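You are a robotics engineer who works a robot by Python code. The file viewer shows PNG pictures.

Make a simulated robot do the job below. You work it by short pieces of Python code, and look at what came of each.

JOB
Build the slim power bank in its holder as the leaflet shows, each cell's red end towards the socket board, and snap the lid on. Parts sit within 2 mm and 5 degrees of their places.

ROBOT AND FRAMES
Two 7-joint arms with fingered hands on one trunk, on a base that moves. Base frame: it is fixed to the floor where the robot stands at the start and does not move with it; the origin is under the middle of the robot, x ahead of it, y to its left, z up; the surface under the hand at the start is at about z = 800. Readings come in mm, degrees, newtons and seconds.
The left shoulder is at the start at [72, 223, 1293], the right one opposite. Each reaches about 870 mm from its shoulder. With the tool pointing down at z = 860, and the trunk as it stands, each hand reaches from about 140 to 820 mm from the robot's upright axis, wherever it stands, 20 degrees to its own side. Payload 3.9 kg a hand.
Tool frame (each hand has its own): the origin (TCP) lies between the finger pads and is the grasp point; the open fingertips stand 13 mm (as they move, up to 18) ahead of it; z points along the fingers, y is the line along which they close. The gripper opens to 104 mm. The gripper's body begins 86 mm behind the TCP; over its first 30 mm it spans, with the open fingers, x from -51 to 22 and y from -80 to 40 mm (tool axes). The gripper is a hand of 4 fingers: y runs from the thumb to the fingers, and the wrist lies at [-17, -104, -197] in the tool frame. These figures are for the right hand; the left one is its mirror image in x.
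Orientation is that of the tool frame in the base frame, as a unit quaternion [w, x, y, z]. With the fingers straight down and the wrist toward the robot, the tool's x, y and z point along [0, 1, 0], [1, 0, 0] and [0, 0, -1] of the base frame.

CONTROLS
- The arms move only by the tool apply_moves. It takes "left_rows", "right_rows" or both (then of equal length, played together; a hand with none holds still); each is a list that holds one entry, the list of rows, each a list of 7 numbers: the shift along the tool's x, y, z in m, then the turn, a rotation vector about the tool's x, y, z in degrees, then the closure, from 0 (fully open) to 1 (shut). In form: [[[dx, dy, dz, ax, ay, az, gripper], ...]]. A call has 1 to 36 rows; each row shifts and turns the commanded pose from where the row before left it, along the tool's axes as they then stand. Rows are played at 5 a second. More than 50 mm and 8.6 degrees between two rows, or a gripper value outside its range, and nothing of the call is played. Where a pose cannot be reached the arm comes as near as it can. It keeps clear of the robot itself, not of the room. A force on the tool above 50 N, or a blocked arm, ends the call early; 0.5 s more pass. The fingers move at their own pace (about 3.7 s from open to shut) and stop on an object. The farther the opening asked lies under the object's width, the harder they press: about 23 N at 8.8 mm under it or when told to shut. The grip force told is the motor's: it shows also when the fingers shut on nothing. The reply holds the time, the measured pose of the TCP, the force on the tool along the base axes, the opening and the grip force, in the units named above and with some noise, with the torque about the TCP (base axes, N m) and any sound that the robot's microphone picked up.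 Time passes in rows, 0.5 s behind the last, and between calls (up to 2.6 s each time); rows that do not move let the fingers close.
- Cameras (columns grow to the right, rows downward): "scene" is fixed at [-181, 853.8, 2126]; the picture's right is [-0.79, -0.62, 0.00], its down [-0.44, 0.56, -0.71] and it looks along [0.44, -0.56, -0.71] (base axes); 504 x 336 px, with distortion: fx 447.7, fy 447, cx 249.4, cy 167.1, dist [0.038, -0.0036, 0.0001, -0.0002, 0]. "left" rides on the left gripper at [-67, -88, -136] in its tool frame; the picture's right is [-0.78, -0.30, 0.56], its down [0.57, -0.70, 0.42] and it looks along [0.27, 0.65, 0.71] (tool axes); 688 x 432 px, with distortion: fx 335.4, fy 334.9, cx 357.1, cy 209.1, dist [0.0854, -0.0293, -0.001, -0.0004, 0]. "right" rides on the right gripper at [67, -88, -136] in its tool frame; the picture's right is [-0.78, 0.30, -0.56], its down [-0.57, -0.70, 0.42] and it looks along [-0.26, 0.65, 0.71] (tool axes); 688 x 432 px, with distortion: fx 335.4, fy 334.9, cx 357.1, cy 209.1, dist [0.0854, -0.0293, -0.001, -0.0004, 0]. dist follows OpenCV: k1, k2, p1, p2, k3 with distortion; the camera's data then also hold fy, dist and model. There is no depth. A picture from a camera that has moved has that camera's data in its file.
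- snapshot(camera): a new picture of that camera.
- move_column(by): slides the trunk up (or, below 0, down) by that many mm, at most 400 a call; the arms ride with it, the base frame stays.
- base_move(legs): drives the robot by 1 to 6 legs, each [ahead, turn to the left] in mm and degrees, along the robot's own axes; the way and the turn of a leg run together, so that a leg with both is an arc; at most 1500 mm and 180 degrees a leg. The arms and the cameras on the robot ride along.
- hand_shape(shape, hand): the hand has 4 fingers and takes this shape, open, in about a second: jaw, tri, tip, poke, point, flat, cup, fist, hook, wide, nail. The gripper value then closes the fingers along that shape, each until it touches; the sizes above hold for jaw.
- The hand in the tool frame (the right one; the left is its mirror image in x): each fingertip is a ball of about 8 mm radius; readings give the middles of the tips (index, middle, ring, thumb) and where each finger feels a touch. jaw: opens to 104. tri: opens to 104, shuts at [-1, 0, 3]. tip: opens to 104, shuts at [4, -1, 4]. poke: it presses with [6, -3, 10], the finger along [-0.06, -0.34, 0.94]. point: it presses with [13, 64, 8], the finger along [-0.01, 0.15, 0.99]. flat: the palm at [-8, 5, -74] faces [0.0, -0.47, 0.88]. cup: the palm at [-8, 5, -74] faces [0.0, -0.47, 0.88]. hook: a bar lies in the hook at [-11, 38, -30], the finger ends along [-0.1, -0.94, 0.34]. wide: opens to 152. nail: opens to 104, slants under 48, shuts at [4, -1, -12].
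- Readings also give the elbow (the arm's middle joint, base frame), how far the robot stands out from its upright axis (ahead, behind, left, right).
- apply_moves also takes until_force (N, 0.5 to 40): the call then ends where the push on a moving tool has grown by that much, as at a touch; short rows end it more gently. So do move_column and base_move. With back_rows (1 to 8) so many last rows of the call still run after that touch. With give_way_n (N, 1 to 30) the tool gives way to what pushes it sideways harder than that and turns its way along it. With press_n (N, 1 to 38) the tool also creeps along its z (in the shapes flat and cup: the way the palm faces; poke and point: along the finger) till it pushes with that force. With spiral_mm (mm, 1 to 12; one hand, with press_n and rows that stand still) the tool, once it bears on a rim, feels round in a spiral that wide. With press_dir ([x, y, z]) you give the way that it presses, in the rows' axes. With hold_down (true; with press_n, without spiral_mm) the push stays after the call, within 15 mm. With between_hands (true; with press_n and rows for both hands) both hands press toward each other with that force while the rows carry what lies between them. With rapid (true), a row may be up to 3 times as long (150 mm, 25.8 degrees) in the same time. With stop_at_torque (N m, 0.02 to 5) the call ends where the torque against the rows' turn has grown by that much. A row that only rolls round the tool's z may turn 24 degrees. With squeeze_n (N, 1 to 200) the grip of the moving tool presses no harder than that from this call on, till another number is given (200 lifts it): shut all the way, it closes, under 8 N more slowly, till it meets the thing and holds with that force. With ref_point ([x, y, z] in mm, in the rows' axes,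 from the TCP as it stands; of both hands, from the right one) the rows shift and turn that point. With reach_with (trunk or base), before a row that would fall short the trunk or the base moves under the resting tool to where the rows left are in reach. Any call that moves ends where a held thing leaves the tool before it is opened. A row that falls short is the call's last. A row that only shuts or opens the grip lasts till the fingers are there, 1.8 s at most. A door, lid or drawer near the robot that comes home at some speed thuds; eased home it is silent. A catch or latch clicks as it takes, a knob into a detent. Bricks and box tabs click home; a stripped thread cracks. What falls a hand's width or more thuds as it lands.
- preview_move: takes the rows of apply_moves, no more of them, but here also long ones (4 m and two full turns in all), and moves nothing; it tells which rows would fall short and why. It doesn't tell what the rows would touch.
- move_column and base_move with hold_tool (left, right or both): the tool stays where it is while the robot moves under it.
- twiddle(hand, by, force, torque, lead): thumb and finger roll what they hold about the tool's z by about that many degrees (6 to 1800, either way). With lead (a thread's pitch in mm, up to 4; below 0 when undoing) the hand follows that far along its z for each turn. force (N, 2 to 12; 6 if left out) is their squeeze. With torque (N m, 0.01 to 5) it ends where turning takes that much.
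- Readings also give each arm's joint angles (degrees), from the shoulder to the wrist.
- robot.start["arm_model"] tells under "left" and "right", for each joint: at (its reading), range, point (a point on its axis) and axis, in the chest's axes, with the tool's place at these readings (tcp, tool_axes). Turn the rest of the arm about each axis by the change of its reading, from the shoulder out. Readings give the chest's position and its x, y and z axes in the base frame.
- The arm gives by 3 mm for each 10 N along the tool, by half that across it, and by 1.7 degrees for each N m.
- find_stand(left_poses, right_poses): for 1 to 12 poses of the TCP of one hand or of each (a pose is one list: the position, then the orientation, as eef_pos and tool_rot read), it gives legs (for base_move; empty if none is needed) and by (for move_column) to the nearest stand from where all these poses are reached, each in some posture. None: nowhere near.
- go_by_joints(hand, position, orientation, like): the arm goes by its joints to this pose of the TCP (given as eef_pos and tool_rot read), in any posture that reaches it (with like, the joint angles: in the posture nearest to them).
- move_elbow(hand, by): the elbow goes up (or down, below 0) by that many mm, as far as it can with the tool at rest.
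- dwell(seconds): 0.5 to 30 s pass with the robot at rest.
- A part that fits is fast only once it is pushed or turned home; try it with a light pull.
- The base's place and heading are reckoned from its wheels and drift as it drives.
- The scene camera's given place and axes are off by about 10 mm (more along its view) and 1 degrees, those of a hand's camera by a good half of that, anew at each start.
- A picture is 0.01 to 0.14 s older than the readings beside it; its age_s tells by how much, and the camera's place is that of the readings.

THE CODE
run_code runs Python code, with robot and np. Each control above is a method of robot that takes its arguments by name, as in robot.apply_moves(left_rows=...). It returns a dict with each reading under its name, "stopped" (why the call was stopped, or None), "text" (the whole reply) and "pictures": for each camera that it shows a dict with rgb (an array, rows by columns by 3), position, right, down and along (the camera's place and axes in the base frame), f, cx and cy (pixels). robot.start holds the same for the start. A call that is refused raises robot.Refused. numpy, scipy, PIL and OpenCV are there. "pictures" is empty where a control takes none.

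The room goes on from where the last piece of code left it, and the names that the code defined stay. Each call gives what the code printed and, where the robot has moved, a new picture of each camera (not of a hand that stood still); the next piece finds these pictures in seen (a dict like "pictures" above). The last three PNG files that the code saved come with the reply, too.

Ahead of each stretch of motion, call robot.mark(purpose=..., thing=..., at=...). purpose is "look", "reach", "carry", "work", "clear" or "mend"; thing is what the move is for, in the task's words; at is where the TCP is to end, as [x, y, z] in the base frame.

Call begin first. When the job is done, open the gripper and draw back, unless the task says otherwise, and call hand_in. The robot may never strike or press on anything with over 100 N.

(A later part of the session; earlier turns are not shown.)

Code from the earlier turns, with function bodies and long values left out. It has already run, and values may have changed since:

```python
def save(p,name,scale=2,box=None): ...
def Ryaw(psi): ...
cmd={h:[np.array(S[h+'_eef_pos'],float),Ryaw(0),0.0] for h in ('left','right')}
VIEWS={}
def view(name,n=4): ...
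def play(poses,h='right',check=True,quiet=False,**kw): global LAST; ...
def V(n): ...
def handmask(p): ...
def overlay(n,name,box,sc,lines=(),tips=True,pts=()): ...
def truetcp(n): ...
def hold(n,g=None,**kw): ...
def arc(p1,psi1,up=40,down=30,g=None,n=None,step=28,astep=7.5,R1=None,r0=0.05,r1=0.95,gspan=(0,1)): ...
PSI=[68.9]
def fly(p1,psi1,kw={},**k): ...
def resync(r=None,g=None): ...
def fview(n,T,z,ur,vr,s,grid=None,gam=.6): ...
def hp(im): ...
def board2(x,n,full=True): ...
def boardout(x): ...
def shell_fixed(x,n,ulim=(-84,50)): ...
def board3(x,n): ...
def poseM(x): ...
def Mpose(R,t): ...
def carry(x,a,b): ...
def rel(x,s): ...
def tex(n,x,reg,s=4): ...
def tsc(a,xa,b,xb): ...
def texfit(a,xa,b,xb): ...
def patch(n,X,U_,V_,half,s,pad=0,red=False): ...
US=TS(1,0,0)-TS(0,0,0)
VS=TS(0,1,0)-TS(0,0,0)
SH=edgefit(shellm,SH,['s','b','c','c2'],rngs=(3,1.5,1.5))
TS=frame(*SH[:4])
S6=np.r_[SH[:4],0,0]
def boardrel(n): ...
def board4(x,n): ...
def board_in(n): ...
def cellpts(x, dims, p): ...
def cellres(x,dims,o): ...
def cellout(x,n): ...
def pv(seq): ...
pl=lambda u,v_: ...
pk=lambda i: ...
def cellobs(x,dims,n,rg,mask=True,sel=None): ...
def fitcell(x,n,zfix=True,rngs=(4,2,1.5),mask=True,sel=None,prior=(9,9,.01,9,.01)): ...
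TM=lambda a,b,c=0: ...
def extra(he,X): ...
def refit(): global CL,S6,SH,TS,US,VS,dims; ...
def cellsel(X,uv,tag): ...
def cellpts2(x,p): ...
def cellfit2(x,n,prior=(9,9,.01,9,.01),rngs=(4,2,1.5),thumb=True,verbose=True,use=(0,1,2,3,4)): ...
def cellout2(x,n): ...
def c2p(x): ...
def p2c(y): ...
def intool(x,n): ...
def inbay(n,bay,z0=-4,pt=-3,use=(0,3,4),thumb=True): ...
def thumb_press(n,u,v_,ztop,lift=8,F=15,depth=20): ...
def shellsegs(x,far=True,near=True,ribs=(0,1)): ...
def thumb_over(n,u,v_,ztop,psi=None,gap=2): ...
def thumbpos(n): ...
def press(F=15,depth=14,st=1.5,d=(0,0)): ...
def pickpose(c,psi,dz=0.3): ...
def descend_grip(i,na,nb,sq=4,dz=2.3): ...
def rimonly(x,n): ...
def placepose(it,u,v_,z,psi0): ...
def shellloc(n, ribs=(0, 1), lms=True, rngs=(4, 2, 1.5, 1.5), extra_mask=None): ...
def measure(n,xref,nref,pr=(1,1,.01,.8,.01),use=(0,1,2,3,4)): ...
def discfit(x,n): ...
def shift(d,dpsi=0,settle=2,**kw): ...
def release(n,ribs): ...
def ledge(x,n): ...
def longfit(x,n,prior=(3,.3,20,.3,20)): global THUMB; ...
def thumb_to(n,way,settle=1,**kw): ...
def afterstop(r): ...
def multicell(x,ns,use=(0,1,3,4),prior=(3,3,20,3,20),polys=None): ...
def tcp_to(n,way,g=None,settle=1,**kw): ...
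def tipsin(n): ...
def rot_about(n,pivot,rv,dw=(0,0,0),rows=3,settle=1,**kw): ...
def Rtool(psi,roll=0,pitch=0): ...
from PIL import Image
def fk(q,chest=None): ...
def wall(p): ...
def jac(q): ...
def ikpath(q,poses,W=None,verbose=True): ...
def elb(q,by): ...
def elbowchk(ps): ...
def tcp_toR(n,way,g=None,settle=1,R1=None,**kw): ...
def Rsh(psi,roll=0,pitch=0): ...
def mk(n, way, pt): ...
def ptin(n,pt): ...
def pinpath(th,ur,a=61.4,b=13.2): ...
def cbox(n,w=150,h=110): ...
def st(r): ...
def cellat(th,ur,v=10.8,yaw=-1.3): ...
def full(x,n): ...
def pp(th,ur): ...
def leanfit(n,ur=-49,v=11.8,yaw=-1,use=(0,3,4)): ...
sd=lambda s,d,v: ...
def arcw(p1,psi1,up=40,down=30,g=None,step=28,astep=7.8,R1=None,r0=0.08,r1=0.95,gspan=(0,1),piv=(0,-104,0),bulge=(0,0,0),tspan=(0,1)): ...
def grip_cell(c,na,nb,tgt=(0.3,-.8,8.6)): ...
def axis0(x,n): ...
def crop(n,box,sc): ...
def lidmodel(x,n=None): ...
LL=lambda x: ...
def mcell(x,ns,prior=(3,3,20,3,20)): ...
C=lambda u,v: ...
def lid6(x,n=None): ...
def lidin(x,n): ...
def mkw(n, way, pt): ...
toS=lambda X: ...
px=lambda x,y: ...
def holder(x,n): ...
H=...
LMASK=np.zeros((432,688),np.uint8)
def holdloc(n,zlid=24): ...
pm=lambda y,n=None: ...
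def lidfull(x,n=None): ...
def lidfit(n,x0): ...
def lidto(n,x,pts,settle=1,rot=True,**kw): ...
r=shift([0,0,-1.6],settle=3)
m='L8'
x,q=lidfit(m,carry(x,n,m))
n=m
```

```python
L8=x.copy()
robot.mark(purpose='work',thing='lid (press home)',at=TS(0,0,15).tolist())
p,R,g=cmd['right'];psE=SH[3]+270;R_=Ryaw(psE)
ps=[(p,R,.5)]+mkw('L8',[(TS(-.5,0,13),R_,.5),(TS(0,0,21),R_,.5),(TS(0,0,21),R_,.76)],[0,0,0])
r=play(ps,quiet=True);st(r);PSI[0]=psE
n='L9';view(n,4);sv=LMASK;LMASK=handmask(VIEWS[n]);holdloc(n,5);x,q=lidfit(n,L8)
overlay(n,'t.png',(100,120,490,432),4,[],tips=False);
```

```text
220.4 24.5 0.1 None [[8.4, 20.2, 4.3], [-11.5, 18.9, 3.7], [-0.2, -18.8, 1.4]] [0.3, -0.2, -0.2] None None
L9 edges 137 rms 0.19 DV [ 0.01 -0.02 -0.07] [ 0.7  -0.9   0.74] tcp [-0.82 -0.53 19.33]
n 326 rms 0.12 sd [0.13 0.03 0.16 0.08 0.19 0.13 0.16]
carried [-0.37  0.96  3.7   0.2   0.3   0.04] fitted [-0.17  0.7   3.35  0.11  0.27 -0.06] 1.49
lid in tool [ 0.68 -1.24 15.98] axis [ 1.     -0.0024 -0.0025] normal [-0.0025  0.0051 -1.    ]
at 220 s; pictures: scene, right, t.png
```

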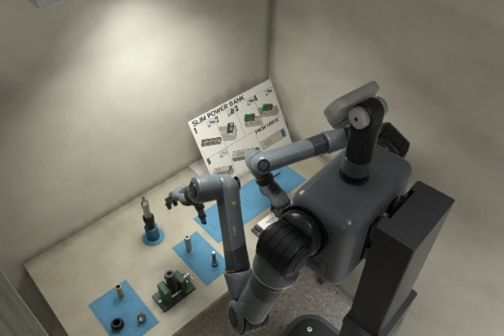

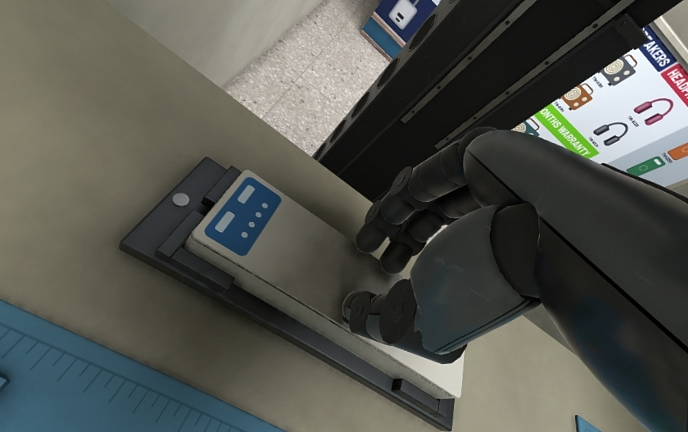

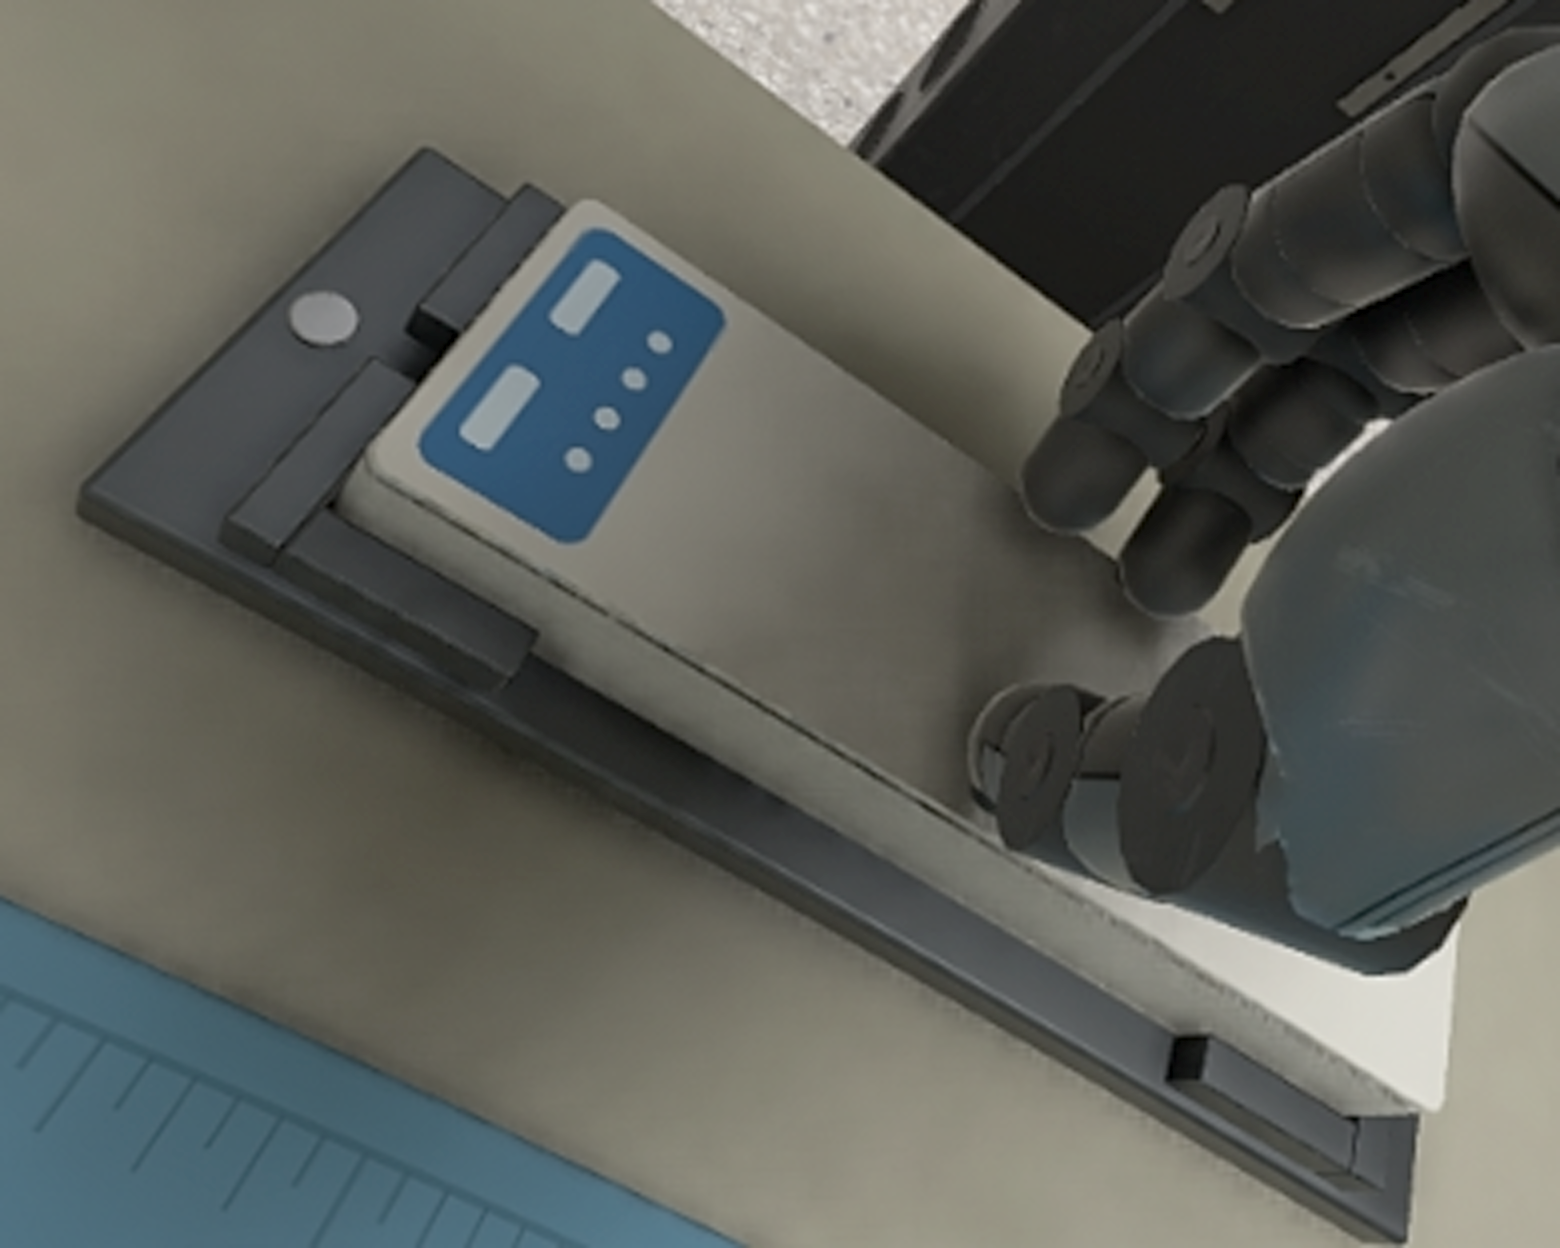

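```python
L9=x.copy();p0,Rc,g=cmd['right'];p0=p0+.7*US+.5*VS
ps=[(p0,Rc,.88)]*2+[(p0-[0,0,1.6*i],Rc,.88) for i in range(1,13)]
r=play(ps,until_force=28);afterstop(r)
n='L10';view(n,4);LMASK=handmask(VIEWS[n]);holdloc(n,5);x,q=lidfit(n,L9)
overlay(n,'t.png',(100,120,490,432),4,[],tips=False);
```

```text
t: 224.3
right_eef_pos: [389.4, -23.2, 846.1]
right_tool_rot: [-0.001, -0.649, 0.761, 0.0]
right_wrist_force: [-0.8, 0.7, 0.8]
right_ft_torque: [0.01, 0.04, -0.04]
right_width: 11.0
right_gripper_force: 5.8
right_shape: tri
right_fingertips: [[8.3, 10.4, 2.9], [-10.6, 11.9, 3.5], [-30.4, -7.3, -61.0], [-0.6, -8.1, 1.0]]
right_touch: [[11.2, 11.0, 12.2], -, -, -]
right_joint angles: [35.2, 45.0, -60.2, 106.6, 86.6, -98.8, -111.8]
right_elbow: [255.6, -266.1, 1128.1]
right joints allow a turn about the tool's z of: [210.0, -140.0]
robot x, y, heading: [34.6, 141.0, -3.9]
chest position: [34.2, 141.4, 1293.1]
heard: snap
stops so far: 1
stopped in row 14 (right hand): the force on the tool changed by as much as was asked; the commanded pose now lies on the row's line, as far along as the tool got
L10 edges 131 rms 0.16 DV [-0.01 -0.01 -0.05] [-0.66 -1.29  0.47] tcp [ 1.94  0.97 14.45]
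n 329 rms 0.19 sd [0.12 0.03 0.14 0.07 0.18 0.12 0.17]
carried [-0.17  0.7   3.35  0.11  0.27 -0.06] fitted [ 0.07  0.87  2.16  0.12  0.12 -0.07] 0.27
lid in tool [-1.88  0.07 12.29] axis [ 1.     -0.0024  0.0004] normal [ 0.0004  0.0049 -1.    ]
at 224 s; pictures: scene, right, t.png
```

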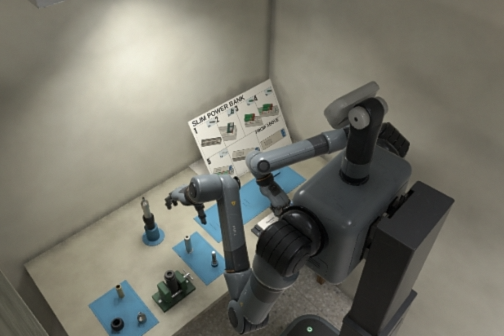

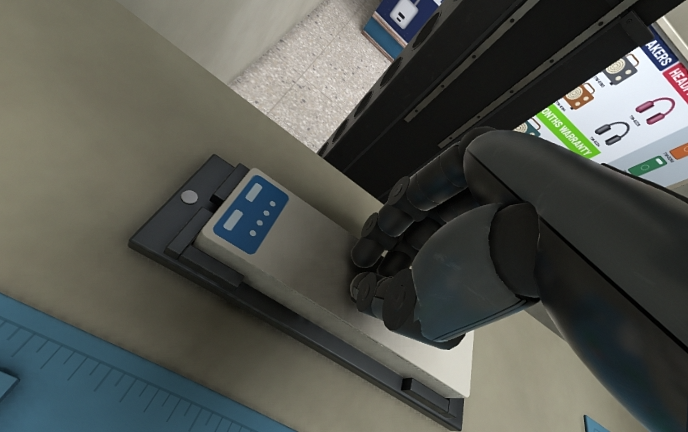

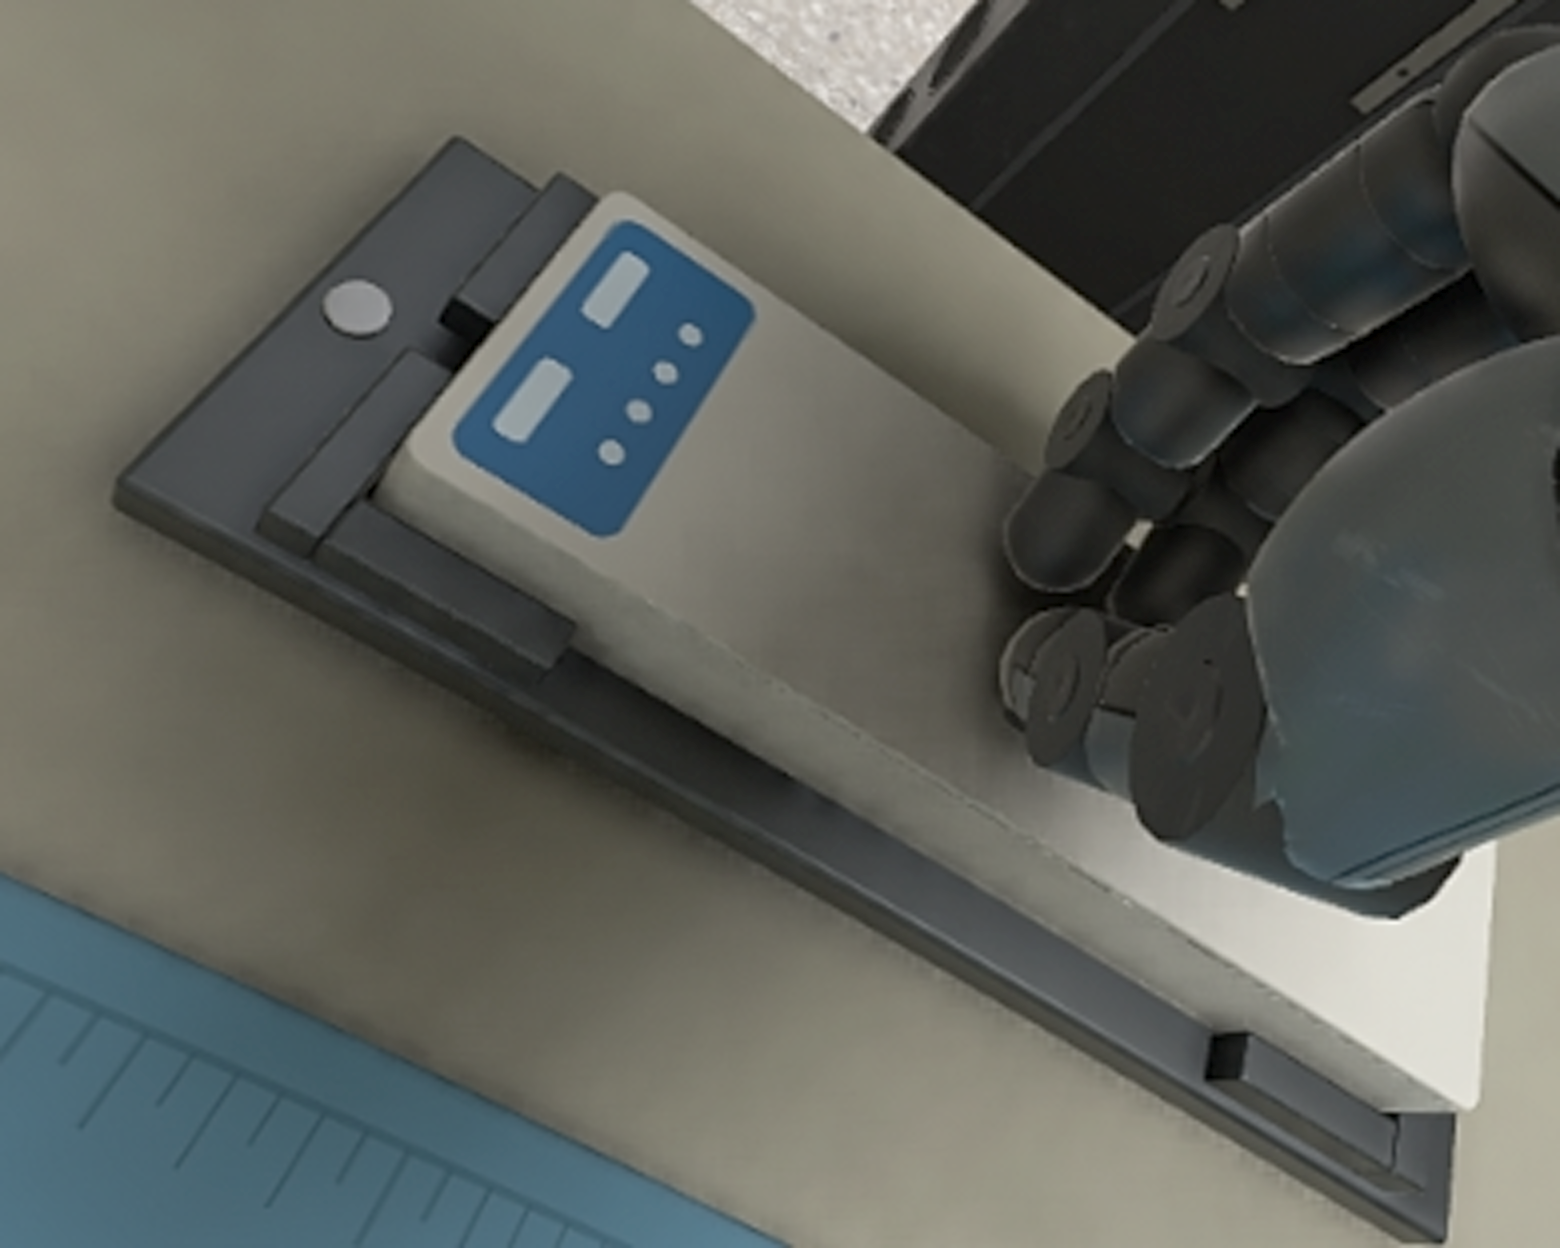

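```python
L10=x.copy();p0,Rc,g=cmd['right']
robot.mark(purpose='clear',thing='power bank',at=(p0+[25,15,115]).tolist())
ps=[(p0+np.array(d),Rc,gg) for d,gg in (([0,0,6],.88),([0,0,16],.8),([2,1,30],.68),([6,4,46],.56),([11,7,63],.44),([16,10,80],.32),([21,13,95],.2),([24,14,107],.1),([25,15,115],0.))]
if elbowchk(ps)>85:
    r=play(ps+ps[-1:]*8);print([k for k in r if 'leant' in k])
    n='L11';view(n,4);LMASK=handmask(VIEWS[n]);holdloc(n,5);x,q=lidfit(n,L10)
    save(VIEWS[n],'t.png',4,(150,180,450,420))
    s=robot.snapshot(camera='scene')['pictures']['scene']['rgb'];s0=robot.start['pictures']['scene']['rgb']
    Image.fromarray(np.hstack([s0[60:336,20:330],s[60:336,20:330]])).resize((1860,828),Image.LANCZOS).save('s.png')
```

```text
min wall 114 end q [  43.   47.  -51.  113.  101. -109. -102.]
t: 227.9
right_eef_pos: [412.7, -6.7, 959.8]
right_tool_rot: [0.0, -0.649, 0.761, 0.001]
right_wrist_force: [-0.2, -0.2, -0.4]
right_mean force: [0.16, 0.25, -0.12]
right_ft_torque: [0.0, 0.03, 0.01]
right_width: 102.1
right_gripper_force: 0.0
right_shape: tri
right_fingertips: [[12.2, 57.0, 2.7], [-11.2, 59.8, 3.6], [-30.0, -6.6, -54.5], [0.0, -60.2, 1.0]]
right_joint angles: [48.5, 50.9, -57.7, 114.2, 103.5, -102.2, -103.1]
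right_elbow: [296.9, -278.2, 1189.6]
right joints allow a turn about the tool's z of: [120.0, -100.0]
robot x, y, heading: [34.6, 141.0, -3.9]
chest position: [34.5, 141.2, 1293.7]
stops so far: 1
[]
L11 edges 144 rms 0.13 DV [ 0.04  0.04 -0.05] [ 0.6  -0.73 -0.04] tcp [-16.08  19.55 127.94]
n 437 rms 0.12 sd [0.25 0.04 0.59 0.12 0.31 0.3  0.27]
carried [ 0.07  0.87  2.16  0.12  0.12 -0.07] fitted [ 0.18  0.49  1.41  0.16  0.23 -0.05] 0.12
lid in tool [ 16.1   18.78 126.59] axis [ 1.     -0.0016  0.0001] normal [ 0.0001  0.0064 -1.    ]
at 228 s; pictures: scene, right, t.png, s.png
```

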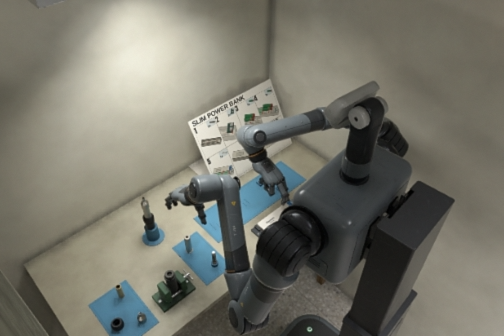

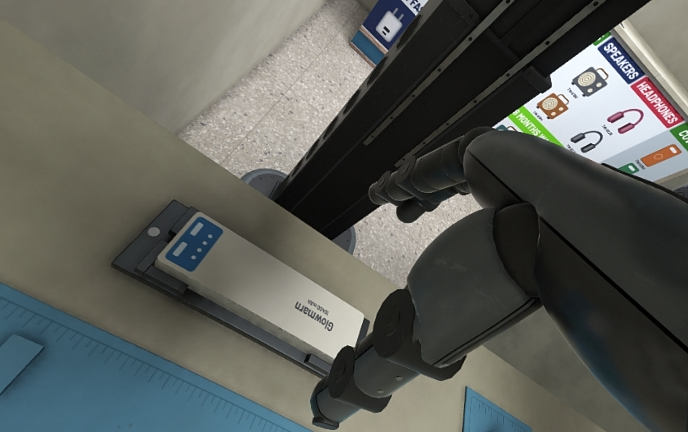

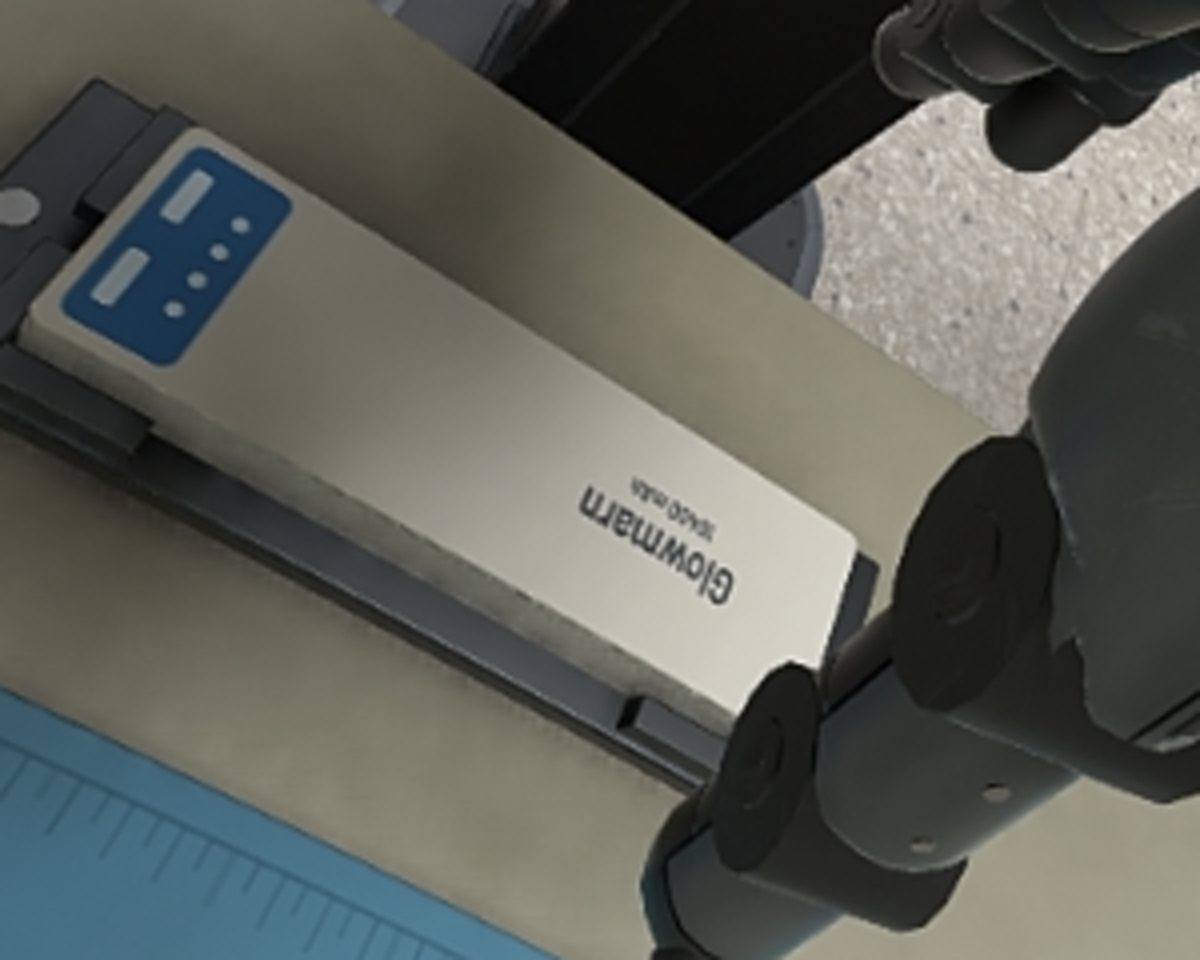

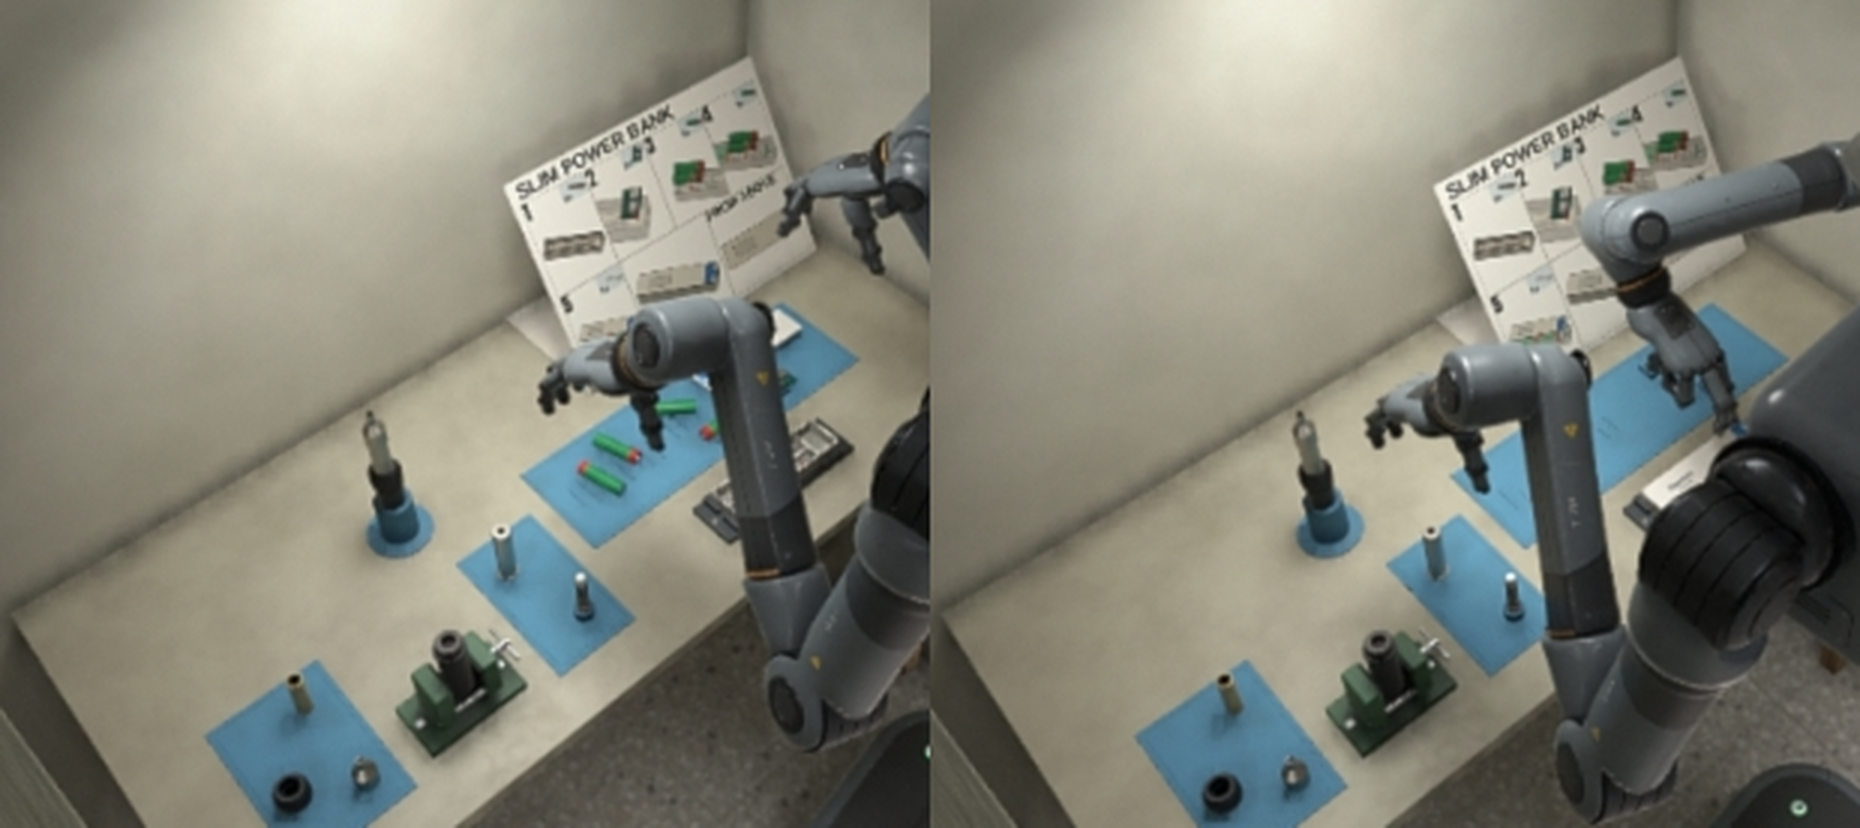

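Request:
hand_in()

```text
Handed in.
```

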